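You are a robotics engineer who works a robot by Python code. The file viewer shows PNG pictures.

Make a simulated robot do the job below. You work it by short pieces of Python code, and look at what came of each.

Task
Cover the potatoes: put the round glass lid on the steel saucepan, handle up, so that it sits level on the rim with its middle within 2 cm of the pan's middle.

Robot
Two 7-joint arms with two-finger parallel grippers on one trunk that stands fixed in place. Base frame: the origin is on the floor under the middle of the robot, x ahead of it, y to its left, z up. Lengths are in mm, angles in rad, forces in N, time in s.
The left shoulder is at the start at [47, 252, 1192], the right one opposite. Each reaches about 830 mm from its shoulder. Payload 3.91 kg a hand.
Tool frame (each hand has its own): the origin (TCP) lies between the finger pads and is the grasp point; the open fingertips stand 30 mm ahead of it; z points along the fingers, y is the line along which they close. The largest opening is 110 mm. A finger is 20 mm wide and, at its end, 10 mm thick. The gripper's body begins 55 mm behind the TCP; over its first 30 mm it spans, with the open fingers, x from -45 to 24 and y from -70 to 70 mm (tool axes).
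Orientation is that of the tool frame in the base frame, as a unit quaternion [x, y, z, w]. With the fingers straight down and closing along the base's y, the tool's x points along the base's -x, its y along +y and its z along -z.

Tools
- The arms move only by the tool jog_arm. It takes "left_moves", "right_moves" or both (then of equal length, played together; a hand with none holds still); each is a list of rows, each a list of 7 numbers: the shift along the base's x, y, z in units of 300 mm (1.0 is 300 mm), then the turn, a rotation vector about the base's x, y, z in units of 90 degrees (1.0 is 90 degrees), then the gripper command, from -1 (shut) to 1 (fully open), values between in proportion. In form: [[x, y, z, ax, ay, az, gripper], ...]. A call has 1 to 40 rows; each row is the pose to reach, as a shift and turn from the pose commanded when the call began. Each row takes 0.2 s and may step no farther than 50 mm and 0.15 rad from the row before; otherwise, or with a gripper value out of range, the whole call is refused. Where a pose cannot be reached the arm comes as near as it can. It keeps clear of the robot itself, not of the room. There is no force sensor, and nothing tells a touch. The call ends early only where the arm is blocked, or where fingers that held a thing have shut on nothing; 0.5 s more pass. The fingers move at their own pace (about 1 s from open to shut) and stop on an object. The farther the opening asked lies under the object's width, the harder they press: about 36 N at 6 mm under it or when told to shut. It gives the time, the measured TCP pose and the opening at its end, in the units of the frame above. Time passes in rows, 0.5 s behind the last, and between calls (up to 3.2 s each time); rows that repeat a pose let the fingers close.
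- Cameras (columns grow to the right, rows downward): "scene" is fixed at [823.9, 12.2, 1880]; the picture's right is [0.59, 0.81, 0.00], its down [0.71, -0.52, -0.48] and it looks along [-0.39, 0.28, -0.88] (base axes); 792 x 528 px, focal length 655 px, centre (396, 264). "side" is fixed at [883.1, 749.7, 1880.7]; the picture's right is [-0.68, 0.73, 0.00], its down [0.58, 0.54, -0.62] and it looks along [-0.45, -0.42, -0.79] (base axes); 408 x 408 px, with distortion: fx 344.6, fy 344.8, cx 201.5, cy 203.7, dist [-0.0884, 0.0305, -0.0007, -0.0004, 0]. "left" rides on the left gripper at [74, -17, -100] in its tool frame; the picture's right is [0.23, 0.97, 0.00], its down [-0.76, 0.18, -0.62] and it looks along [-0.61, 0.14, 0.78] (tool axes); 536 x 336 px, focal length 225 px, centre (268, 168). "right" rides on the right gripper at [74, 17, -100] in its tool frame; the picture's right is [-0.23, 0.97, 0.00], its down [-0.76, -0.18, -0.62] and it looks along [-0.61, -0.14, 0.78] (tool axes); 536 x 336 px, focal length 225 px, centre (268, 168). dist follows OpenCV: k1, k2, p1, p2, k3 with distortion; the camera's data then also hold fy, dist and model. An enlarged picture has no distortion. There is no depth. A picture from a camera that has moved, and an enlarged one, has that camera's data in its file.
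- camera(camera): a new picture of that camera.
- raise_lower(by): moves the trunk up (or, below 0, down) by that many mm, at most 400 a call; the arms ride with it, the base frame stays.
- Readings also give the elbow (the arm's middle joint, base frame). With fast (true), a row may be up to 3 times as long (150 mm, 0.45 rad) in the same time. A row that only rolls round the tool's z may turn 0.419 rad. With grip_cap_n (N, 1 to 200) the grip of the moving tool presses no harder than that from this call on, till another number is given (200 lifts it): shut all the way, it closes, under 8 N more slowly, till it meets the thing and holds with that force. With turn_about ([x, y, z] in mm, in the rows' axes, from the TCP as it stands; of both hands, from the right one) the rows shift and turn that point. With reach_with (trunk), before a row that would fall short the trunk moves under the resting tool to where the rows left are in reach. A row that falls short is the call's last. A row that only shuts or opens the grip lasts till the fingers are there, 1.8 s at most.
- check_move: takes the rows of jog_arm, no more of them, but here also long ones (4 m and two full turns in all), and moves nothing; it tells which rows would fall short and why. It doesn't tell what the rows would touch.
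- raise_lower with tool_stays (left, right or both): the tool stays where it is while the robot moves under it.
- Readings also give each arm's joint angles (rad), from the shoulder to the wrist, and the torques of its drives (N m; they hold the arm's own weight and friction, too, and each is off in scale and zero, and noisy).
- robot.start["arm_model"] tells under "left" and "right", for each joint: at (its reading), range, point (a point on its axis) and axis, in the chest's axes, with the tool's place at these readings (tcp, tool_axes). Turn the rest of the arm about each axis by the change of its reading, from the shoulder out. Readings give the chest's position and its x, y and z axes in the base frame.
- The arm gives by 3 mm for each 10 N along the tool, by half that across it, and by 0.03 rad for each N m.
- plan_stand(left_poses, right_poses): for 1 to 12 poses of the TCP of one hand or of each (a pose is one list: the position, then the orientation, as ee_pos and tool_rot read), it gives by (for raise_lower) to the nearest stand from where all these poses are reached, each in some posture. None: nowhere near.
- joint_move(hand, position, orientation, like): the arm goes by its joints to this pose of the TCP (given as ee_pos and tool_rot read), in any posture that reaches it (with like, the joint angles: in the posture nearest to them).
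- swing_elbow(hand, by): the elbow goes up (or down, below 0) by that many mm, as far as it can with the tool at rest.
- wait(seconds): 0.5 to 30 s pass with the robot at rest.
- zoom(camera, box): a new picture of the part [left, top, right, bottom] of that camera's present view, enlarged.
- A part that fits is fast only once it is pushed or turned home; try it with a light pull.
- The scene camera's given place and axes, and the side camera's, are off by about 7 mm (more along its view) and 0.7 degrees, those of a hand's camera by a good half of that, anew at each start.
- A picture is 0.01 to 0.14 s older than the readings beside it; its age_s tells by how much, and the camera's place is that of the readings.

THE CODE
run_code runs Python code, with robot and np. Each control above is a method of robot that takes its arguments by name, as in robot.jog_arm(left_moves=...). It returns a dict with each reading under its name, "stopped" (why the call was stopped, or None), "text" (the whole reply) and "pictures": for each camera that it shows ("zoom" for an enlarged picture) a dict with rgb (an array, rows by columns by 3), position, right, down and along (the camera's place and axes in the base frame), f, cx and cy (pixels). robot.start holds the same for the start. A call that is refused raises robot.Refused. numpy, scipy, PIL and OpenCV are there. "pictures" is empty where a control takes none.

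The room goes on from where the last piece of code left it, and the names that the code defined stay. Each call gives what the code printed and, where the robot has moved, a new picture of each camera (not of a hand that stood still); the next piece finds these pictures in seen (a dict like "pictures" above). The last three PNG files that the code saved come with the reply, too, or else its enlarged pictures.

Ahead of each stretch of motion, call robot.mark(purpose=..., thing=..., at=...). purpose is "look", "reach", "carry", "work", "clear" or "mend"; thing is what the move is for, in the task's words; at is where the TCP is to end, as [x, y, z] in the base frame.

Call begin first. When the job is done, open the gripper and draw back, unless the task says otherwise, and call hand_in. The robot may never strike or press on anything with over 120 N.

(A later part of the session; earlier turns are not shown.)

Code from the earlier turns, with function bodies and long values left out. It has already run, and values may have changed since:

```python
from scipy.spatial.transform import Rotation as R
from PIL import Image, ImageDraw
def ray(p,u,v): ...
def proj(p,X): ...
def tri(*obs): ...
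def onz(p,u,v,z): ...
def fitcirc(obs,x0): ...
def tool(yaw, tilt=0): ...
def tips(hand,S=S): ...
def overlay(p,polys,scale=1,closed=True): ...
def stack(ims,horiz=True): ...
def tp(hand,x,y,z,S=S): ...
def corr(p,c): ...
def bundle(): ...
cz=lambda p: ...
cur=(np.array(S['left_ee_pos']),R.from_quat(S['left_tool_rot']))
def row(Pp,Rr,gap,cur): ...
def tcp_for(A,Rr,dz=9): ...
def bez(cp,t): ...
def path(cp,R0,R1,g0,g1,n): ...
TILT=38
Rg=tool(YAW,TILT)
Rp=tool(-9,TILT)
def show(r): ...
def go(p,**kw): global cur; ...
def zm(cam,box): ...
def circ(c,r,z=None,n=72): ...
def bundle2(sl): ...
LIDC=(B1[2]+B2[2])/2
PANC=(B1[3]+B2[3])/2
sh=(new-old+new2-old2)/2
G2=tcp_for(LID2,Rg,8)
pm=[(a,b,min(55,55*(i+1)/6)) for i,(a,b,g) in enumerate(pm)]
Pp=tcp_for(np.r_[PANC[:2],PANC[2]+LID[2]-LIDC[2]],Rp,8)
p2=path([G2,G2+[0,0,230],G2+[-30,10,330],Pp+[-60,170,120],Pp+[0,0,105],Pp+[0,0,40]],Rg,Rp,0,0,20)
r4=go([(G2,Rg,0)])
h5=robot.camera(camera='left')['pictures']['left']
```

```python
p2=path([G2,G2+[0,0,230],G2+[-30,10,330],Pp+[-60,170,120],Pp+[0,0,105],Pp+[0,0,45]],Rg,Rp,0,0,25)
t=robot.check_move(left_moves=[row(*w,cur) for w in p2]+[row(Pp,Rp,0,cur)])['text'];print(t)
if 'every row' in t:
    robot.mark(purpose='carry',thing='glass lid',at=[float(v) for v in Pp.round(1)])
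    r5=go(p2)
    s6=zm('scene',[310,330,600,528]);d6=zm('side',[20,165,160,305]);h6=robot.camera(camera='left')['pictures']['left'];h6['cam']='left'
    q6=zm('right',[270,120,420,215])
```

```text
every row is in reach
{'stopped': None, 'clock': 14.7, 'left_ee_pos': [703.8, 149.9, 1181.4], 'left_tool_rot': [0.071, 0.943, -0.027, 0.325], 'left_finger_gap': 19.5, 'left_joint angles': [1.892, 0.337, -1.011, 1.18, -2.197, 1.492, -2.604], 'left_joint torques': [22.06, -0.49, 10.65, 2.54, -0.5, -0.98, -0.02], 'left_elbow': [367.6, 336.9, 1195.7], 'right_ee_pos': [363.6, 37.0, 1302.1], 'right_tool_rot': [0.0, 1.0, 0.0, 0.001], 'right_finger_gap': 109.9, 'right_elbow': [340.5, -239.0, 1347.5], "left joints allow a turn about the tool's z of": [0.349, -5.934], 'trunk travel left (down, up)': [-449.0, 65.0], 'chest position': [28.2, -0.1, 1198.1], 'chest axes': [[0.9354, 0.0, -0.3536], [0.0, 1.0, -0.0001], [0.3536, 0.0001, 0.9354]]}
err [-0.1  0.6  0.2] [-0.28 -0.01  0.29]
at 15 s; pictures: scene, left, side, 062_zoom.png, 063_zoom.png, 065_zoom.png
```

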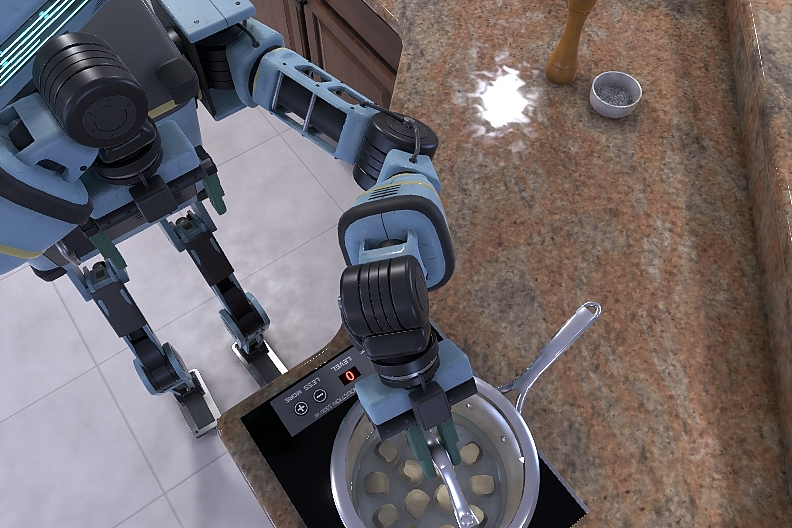

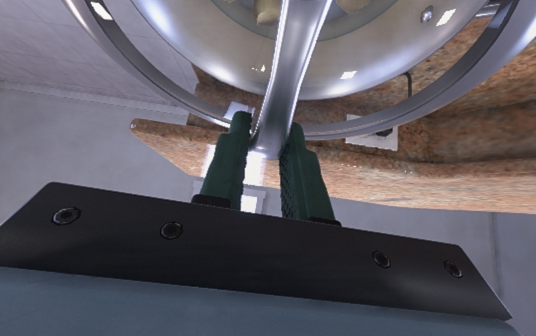

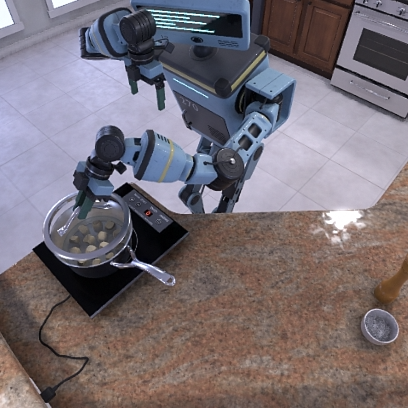

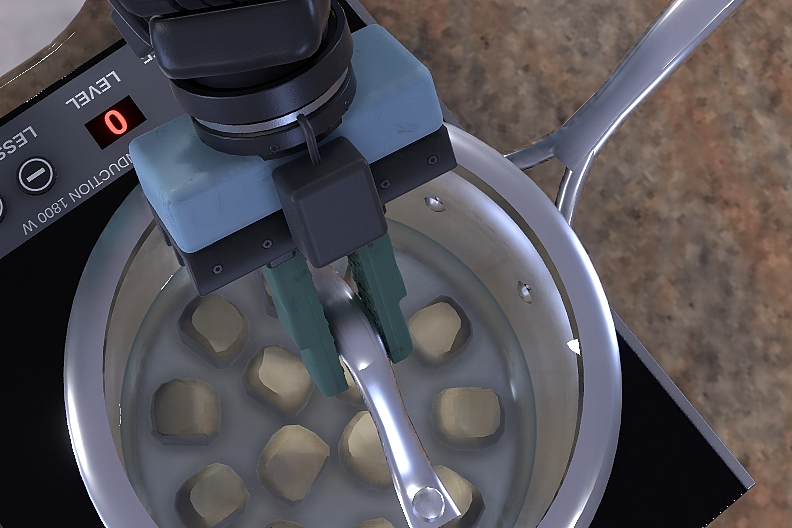

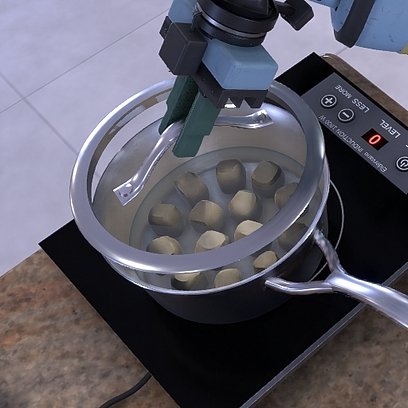

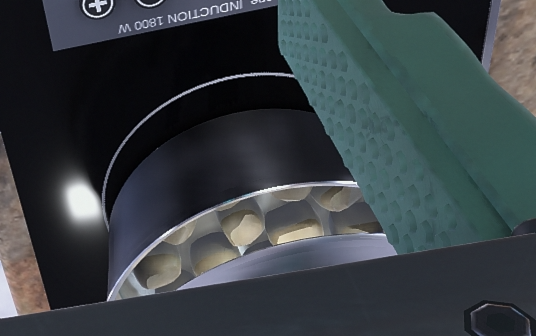

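```python
T4=(np.array(r4['left_ee_pos']),R.from_quat(r4['left_tool_rot']));T5=(np.array(r5['left_ee_pos']),R.from_quat(r5['left_tool_rot']))
c4=LIDC[:3]+sh
ring_t=T4[1].inv().apply(circ(c4,LIDC[3])-T4[0]);ring5=T5[1].apply(ring_t)+T5[0]
print('pred lid centre',ring5.mean(0).round(1),'pan',PANC.round(1))
pan=circ(PANC,PANC[3])
d7=zm('side',[35,178,145,288])
overlay(cz(s6),[ring5,pan],2).save('a.png');overlay(cz(d7),[ring5,pan],3).save('b.png')
def front(p,Q): return Q[((Q-p['position'])@p['along'])>60]
def dots(p,Qs,sc):
    im=Image.fromarray(p['rgb']).resize((p['rgb'].shape[1]*sc,p['rgb'].shape[0]*sc),Image.LANCZOS);d=ImageDraw.Draw(im)
    for Q,col in zip(Qs,[(255,0,0),(0,255,0),(255,255,0)]):
        for u,v in proj(p,front(p,Q))*sc: d.ellipse([u-2,v-2,u+2,v+2],fill=col)
    return im
stack([dots(cz(h5),[circ(c4,LIDC[3])],3).crop((0,0,1608,540)),dots(cz(h6),[ring5,pan],3).crop((0,0,1608,540))],False).save('c.png')
```

```text
pred lid centre [ 708.6  148.7 1116.1] pan [ 708.7  148.5 1071.4  116.7]
at 15 s; pictures: a.png, b.png, c.png
```

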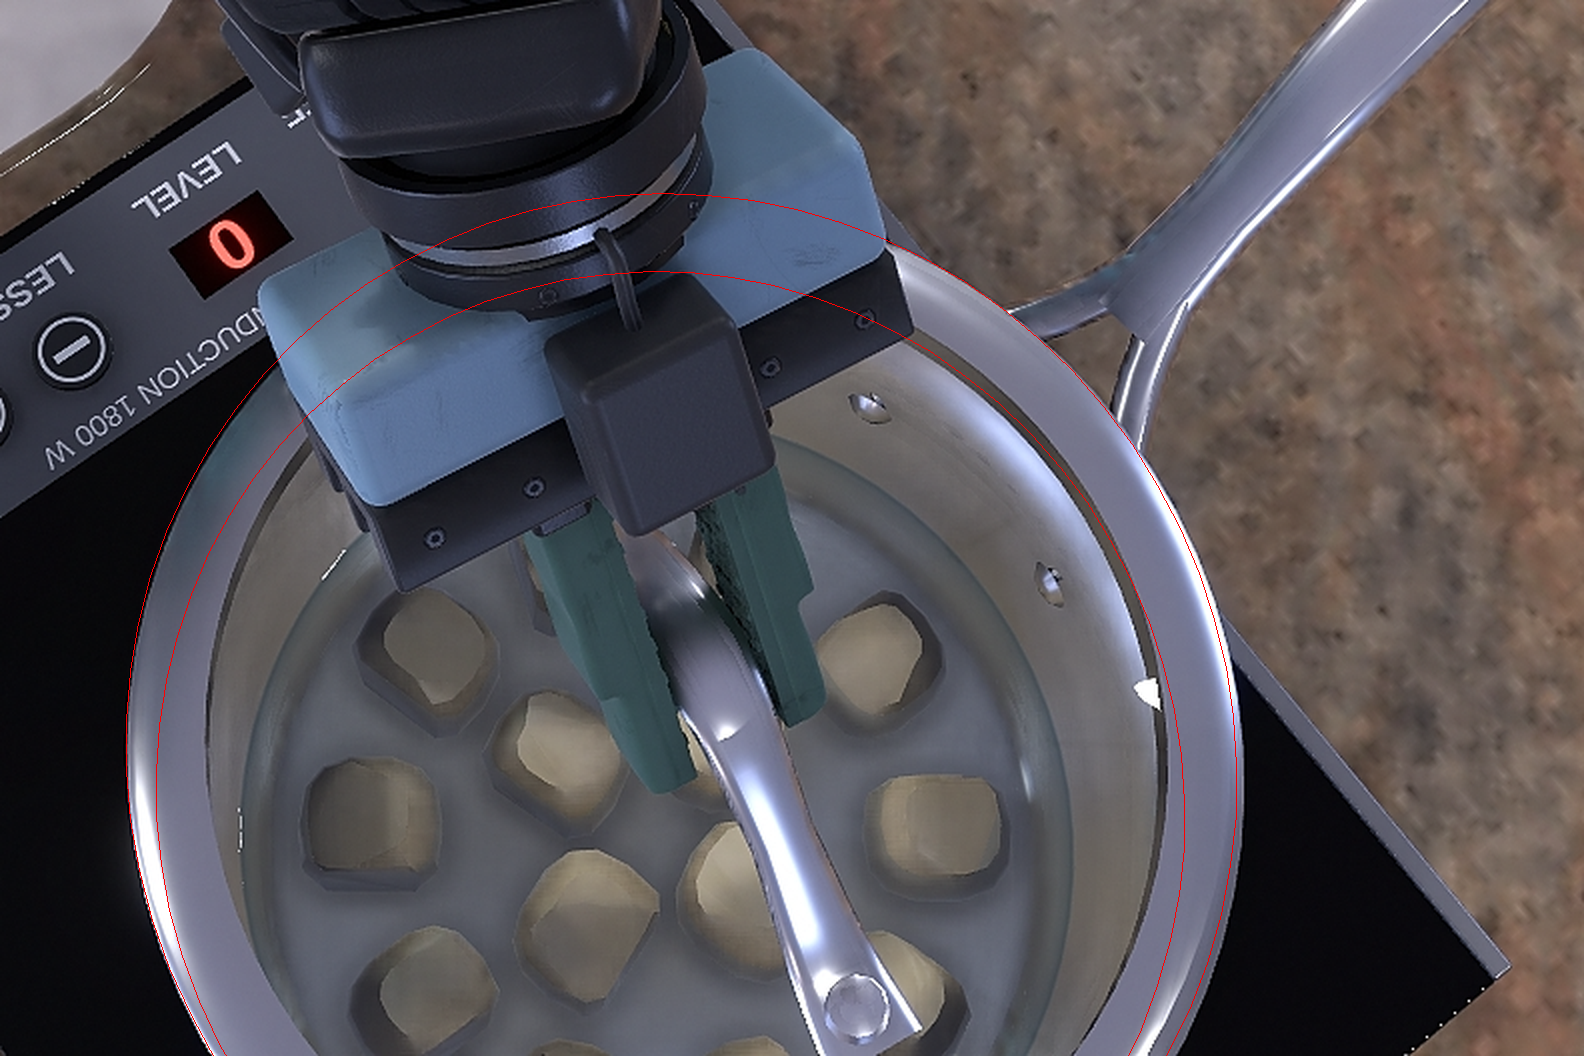

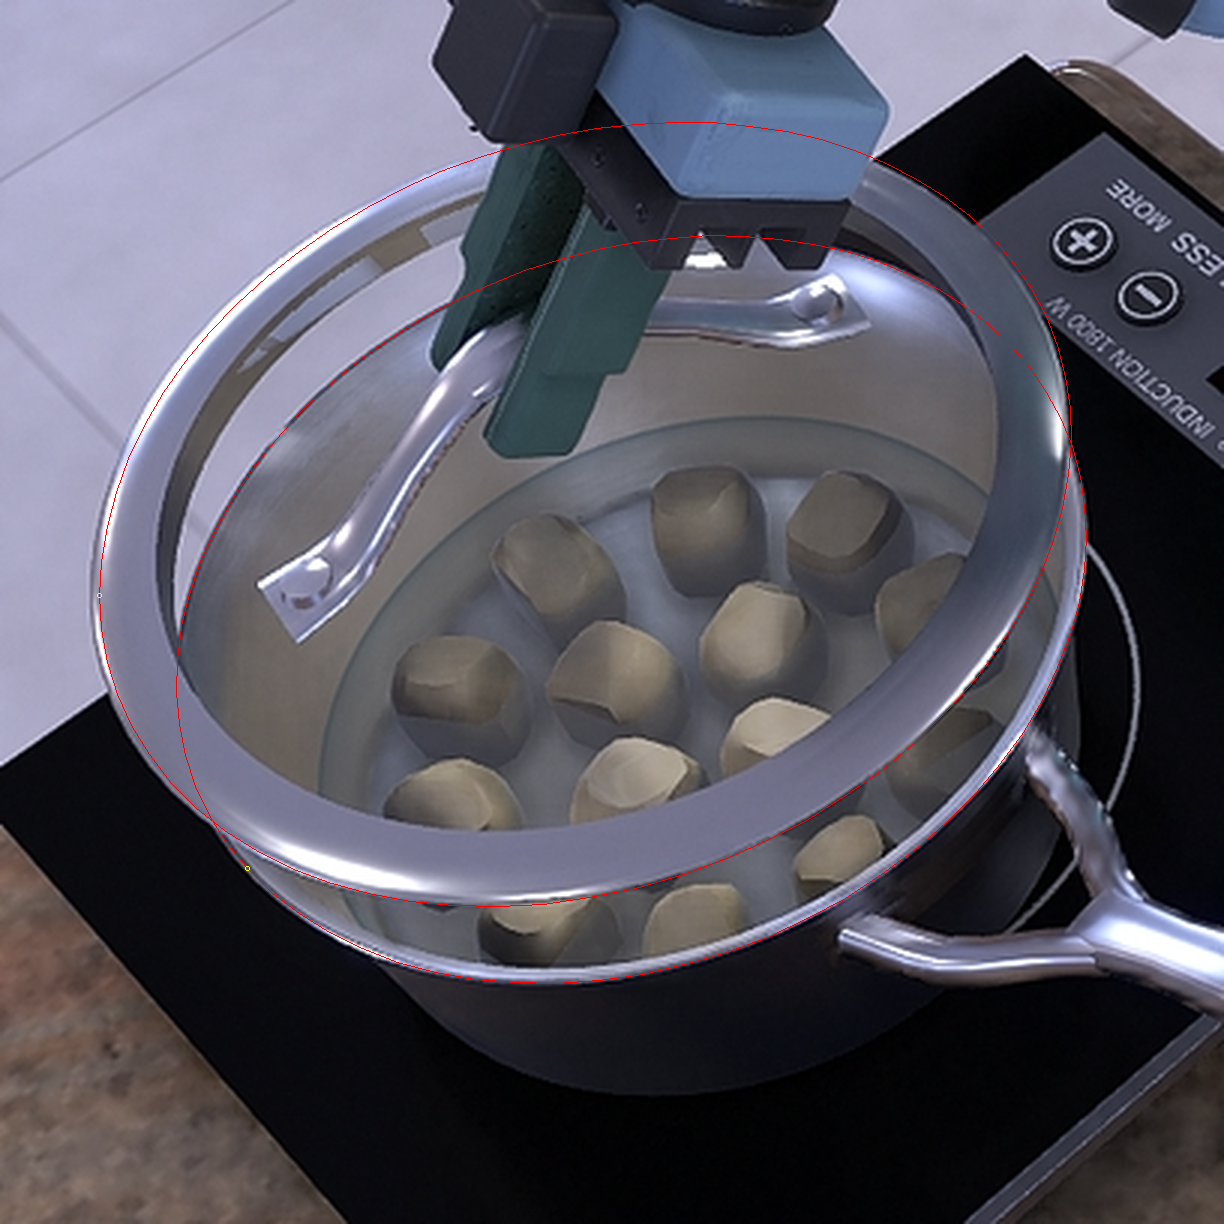

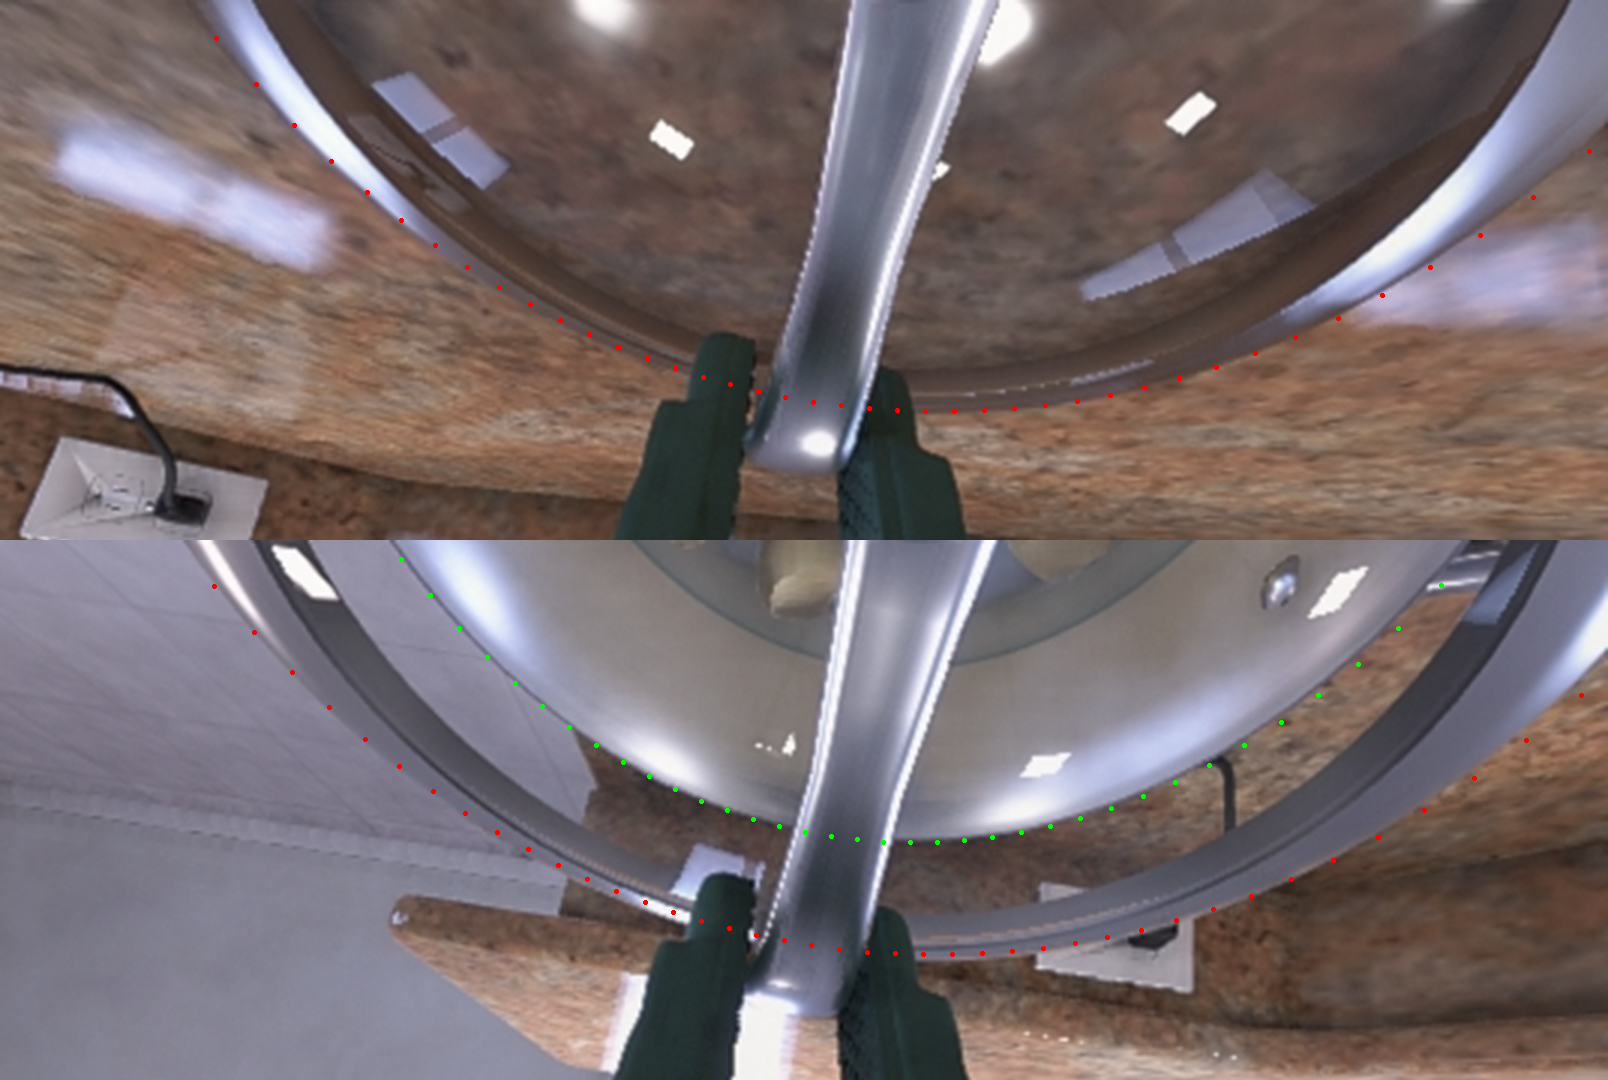

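```python
Pd=Pp+[-1,0,2]
robot.mark(purpose='carry',thing='glass lid',at=[float(v) for v in Pd.round(1)])
r6=go(path([cur[0],Pd],Rp,Rp,0,0,6))
s8=zm('scene',[310,330,600,528]);d8=zm('side',[35,178,145,288]);q8=zm('right',[270,120,420,215])
```

```text
{'stopped': None, 'clock': 16.3, 'left_ee_pos': [701.6, 150.9, 1138.5], 'left_tool_rot': [0.073, 0.943, -0.026, 0.324], 'left_finger_gap': 19.5, 'left_joint angles': [1.817, 0.37, -1.038, 1.246, -2.225, 1.44, -2.564], 'left_joint torques': [19.19, 0.32, 9.73, 2.43, -0.12, -0.53, 0.07], 'left_elbow': [366.1, 344.6, 1169.3], 'right_ee_pos': [363.2, 36.9, 1302.2], 'right_tool_rot': [0.0, 1.0, 0.0, 0.001], 'right_finger_gap': 109.9, 'right_elbow': [340.5, -239.0, 1347.5], "left joints allow a turn about the tool's z of": [0.524, -5.934], 'trunk travel left (down, up)': [-449.0, 65.0], 'chest position': [27.7, -0.2, 1198.2], 'chest axes': [[0.9356, 0.0, -0.353], [0.0, 1.0, 0.0], [0.353, 0.0, 0.9356]]}
err [-1.3  1.6  0.3] [-0.09  0.08  0.11]
at 16 s; pictures: scene, left, side, 069_zoom.png, 070_zoom.png, 071_zoom.png
```

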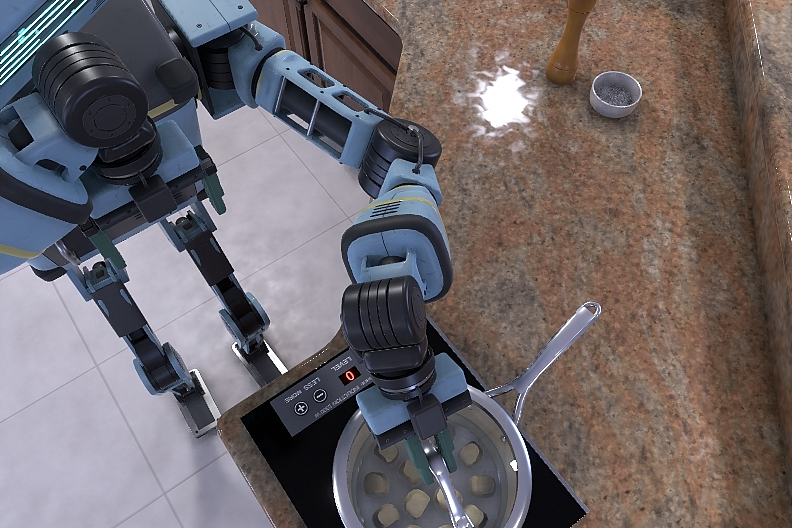

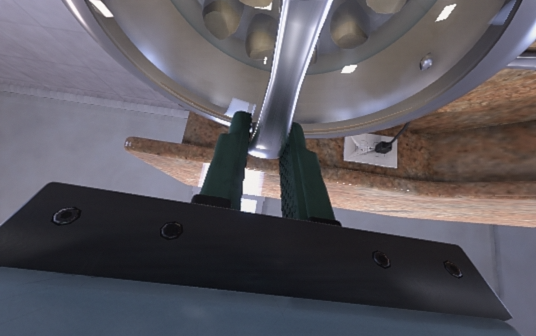

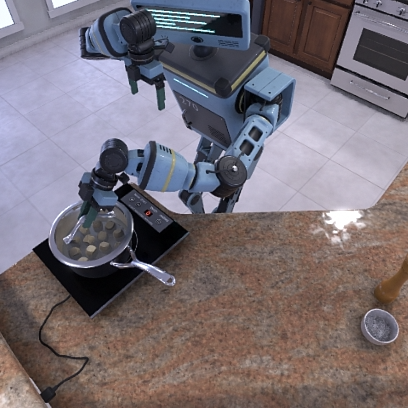

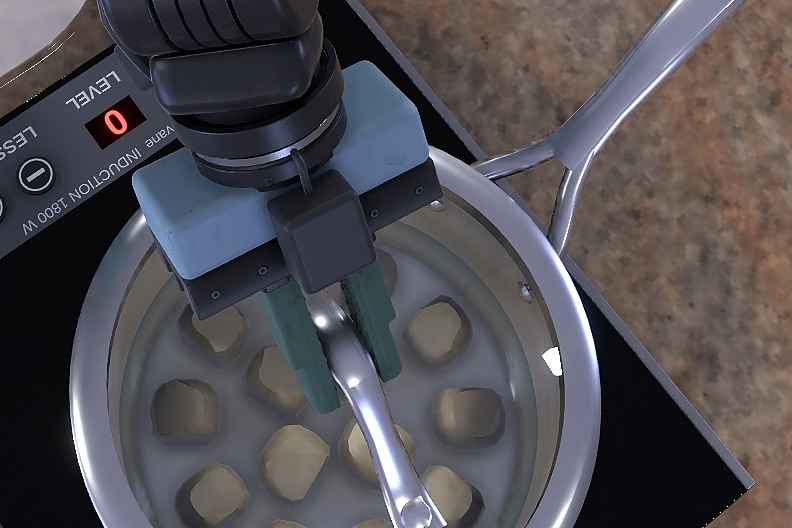

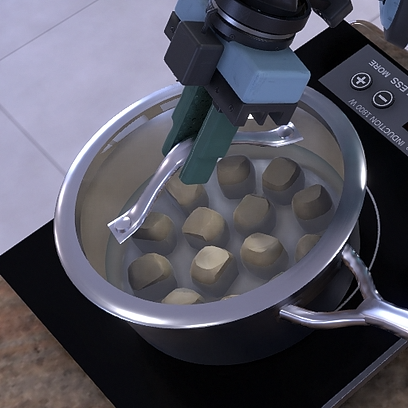

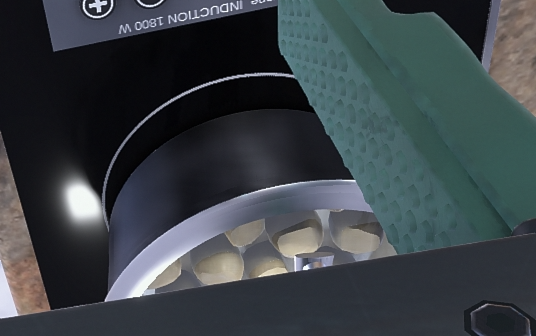

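```python
END=np.array([620.,205.,1265.])
pc=path([Pd,Pd-Rp.apply([0,0,90]),END],Rp,tool(-4,TILT),55,110,8)
pc=[(Pd,Rp,55)]+pc
t=robot.check_move(left_moves=[row(*w,cur) for w in pc])['text'];print(t)
if 'every row' in t:
    robot.mark(purpose='clear',thing='glass lid',at=[float(v) for v in END])
    r7=go(pc)
    s9=zm('scene',[310,330,600,528]);d9=zm('side',[35,178,145,288]);q9=zm('right',[270,120,420,215])
    ring=circ(PANC,LIDC[3],PANC[2]+2)
    overlay(cz(s9),[ring],1).save('a.png');overlay(cz(d9),[ring],2).save('b.png');overlay(cz(q9),[ring],1).save('c.png')
```

```text
every row is in reach
{'stopped': None, 'clock': 18.9, 'left_ee_pos': [620.0, 206.2, 1263.9], 'left_tool_rot': [0.035, 0.944, -0.014, 0.327], 'left_finger_gap': 108.0, 'left_joint angles': [1.979, 0.532, -0.927, 1.511, -2.093, 1.763, -2.45], 'left_joint torques': [17.08, -0.6, 9.08, 0.55, -0.24, -0.36, -0.05], 'left_elbow': [345.4, 400.6, 1223.6], 'right_ee_pos': [363.3, 36.8, 1302.1], 'right_tool_rot': [0.0, 1.0, 0.0, 0.001], 'right_finger_gap': 109.9, 'right_elbow': [341.6, -235.7, 1348.7], "left joints allow a turn about the tool's z of": [0.524, -5.585], 'trunk travel left (down, up)': [-449.0, 65.0], 'chest position': [28.0, -0.3, 1197.6], 'chest axes': [[0.9351, 0.0, -0.3545], [0.0, 1.0, 0.0001], [0.3545, -0.0001, 0.9351]]}
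err [ 0.   1.2 -1.1] [-0.22 -0.2  -0.32]
at 19 s; pictures: scene, left, side, a.png, b.png, c.png
```

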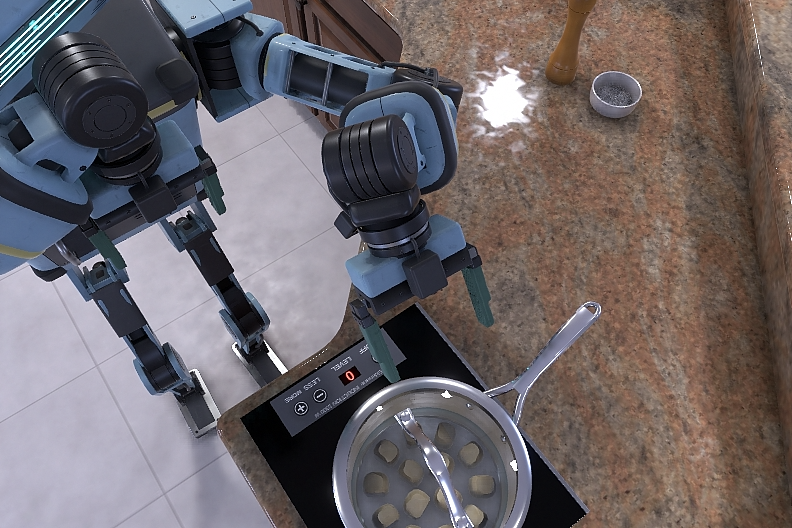

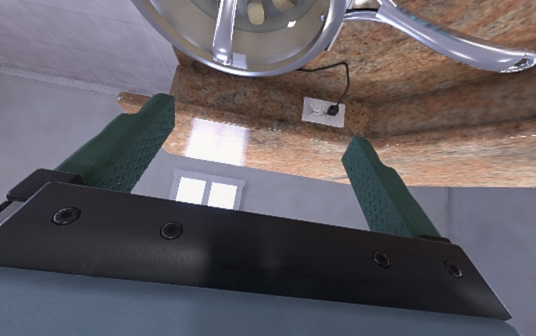

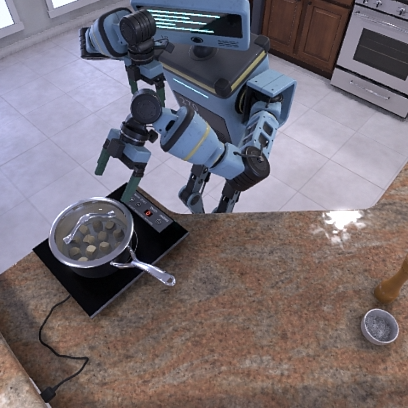

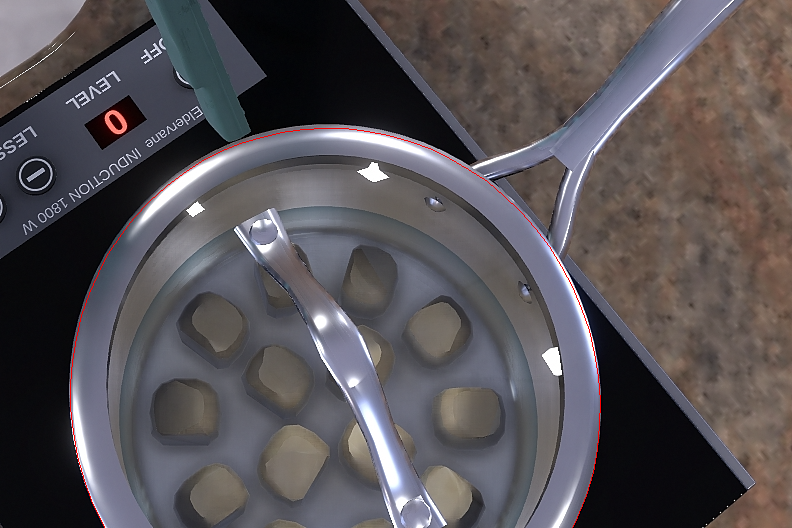

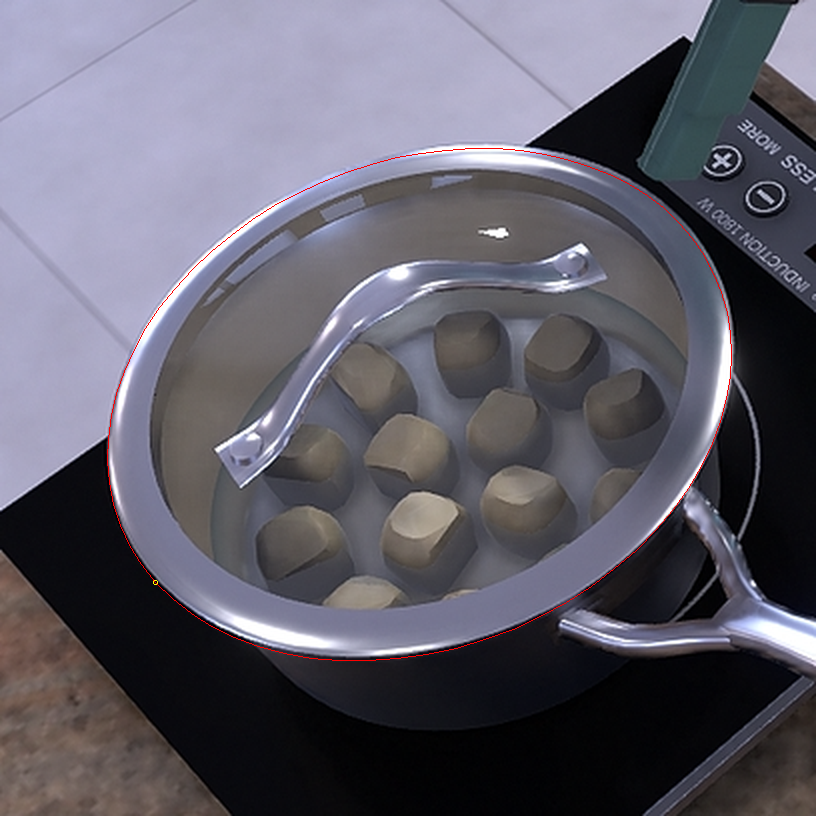

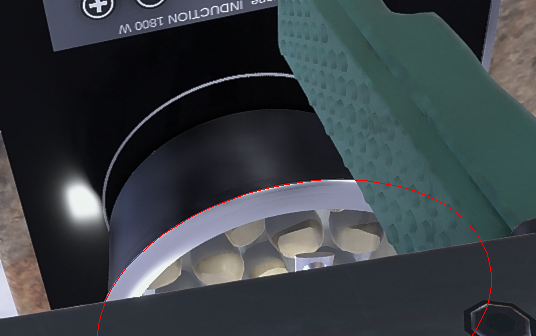

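Request:
hand_in()

```text
Handed in.
```

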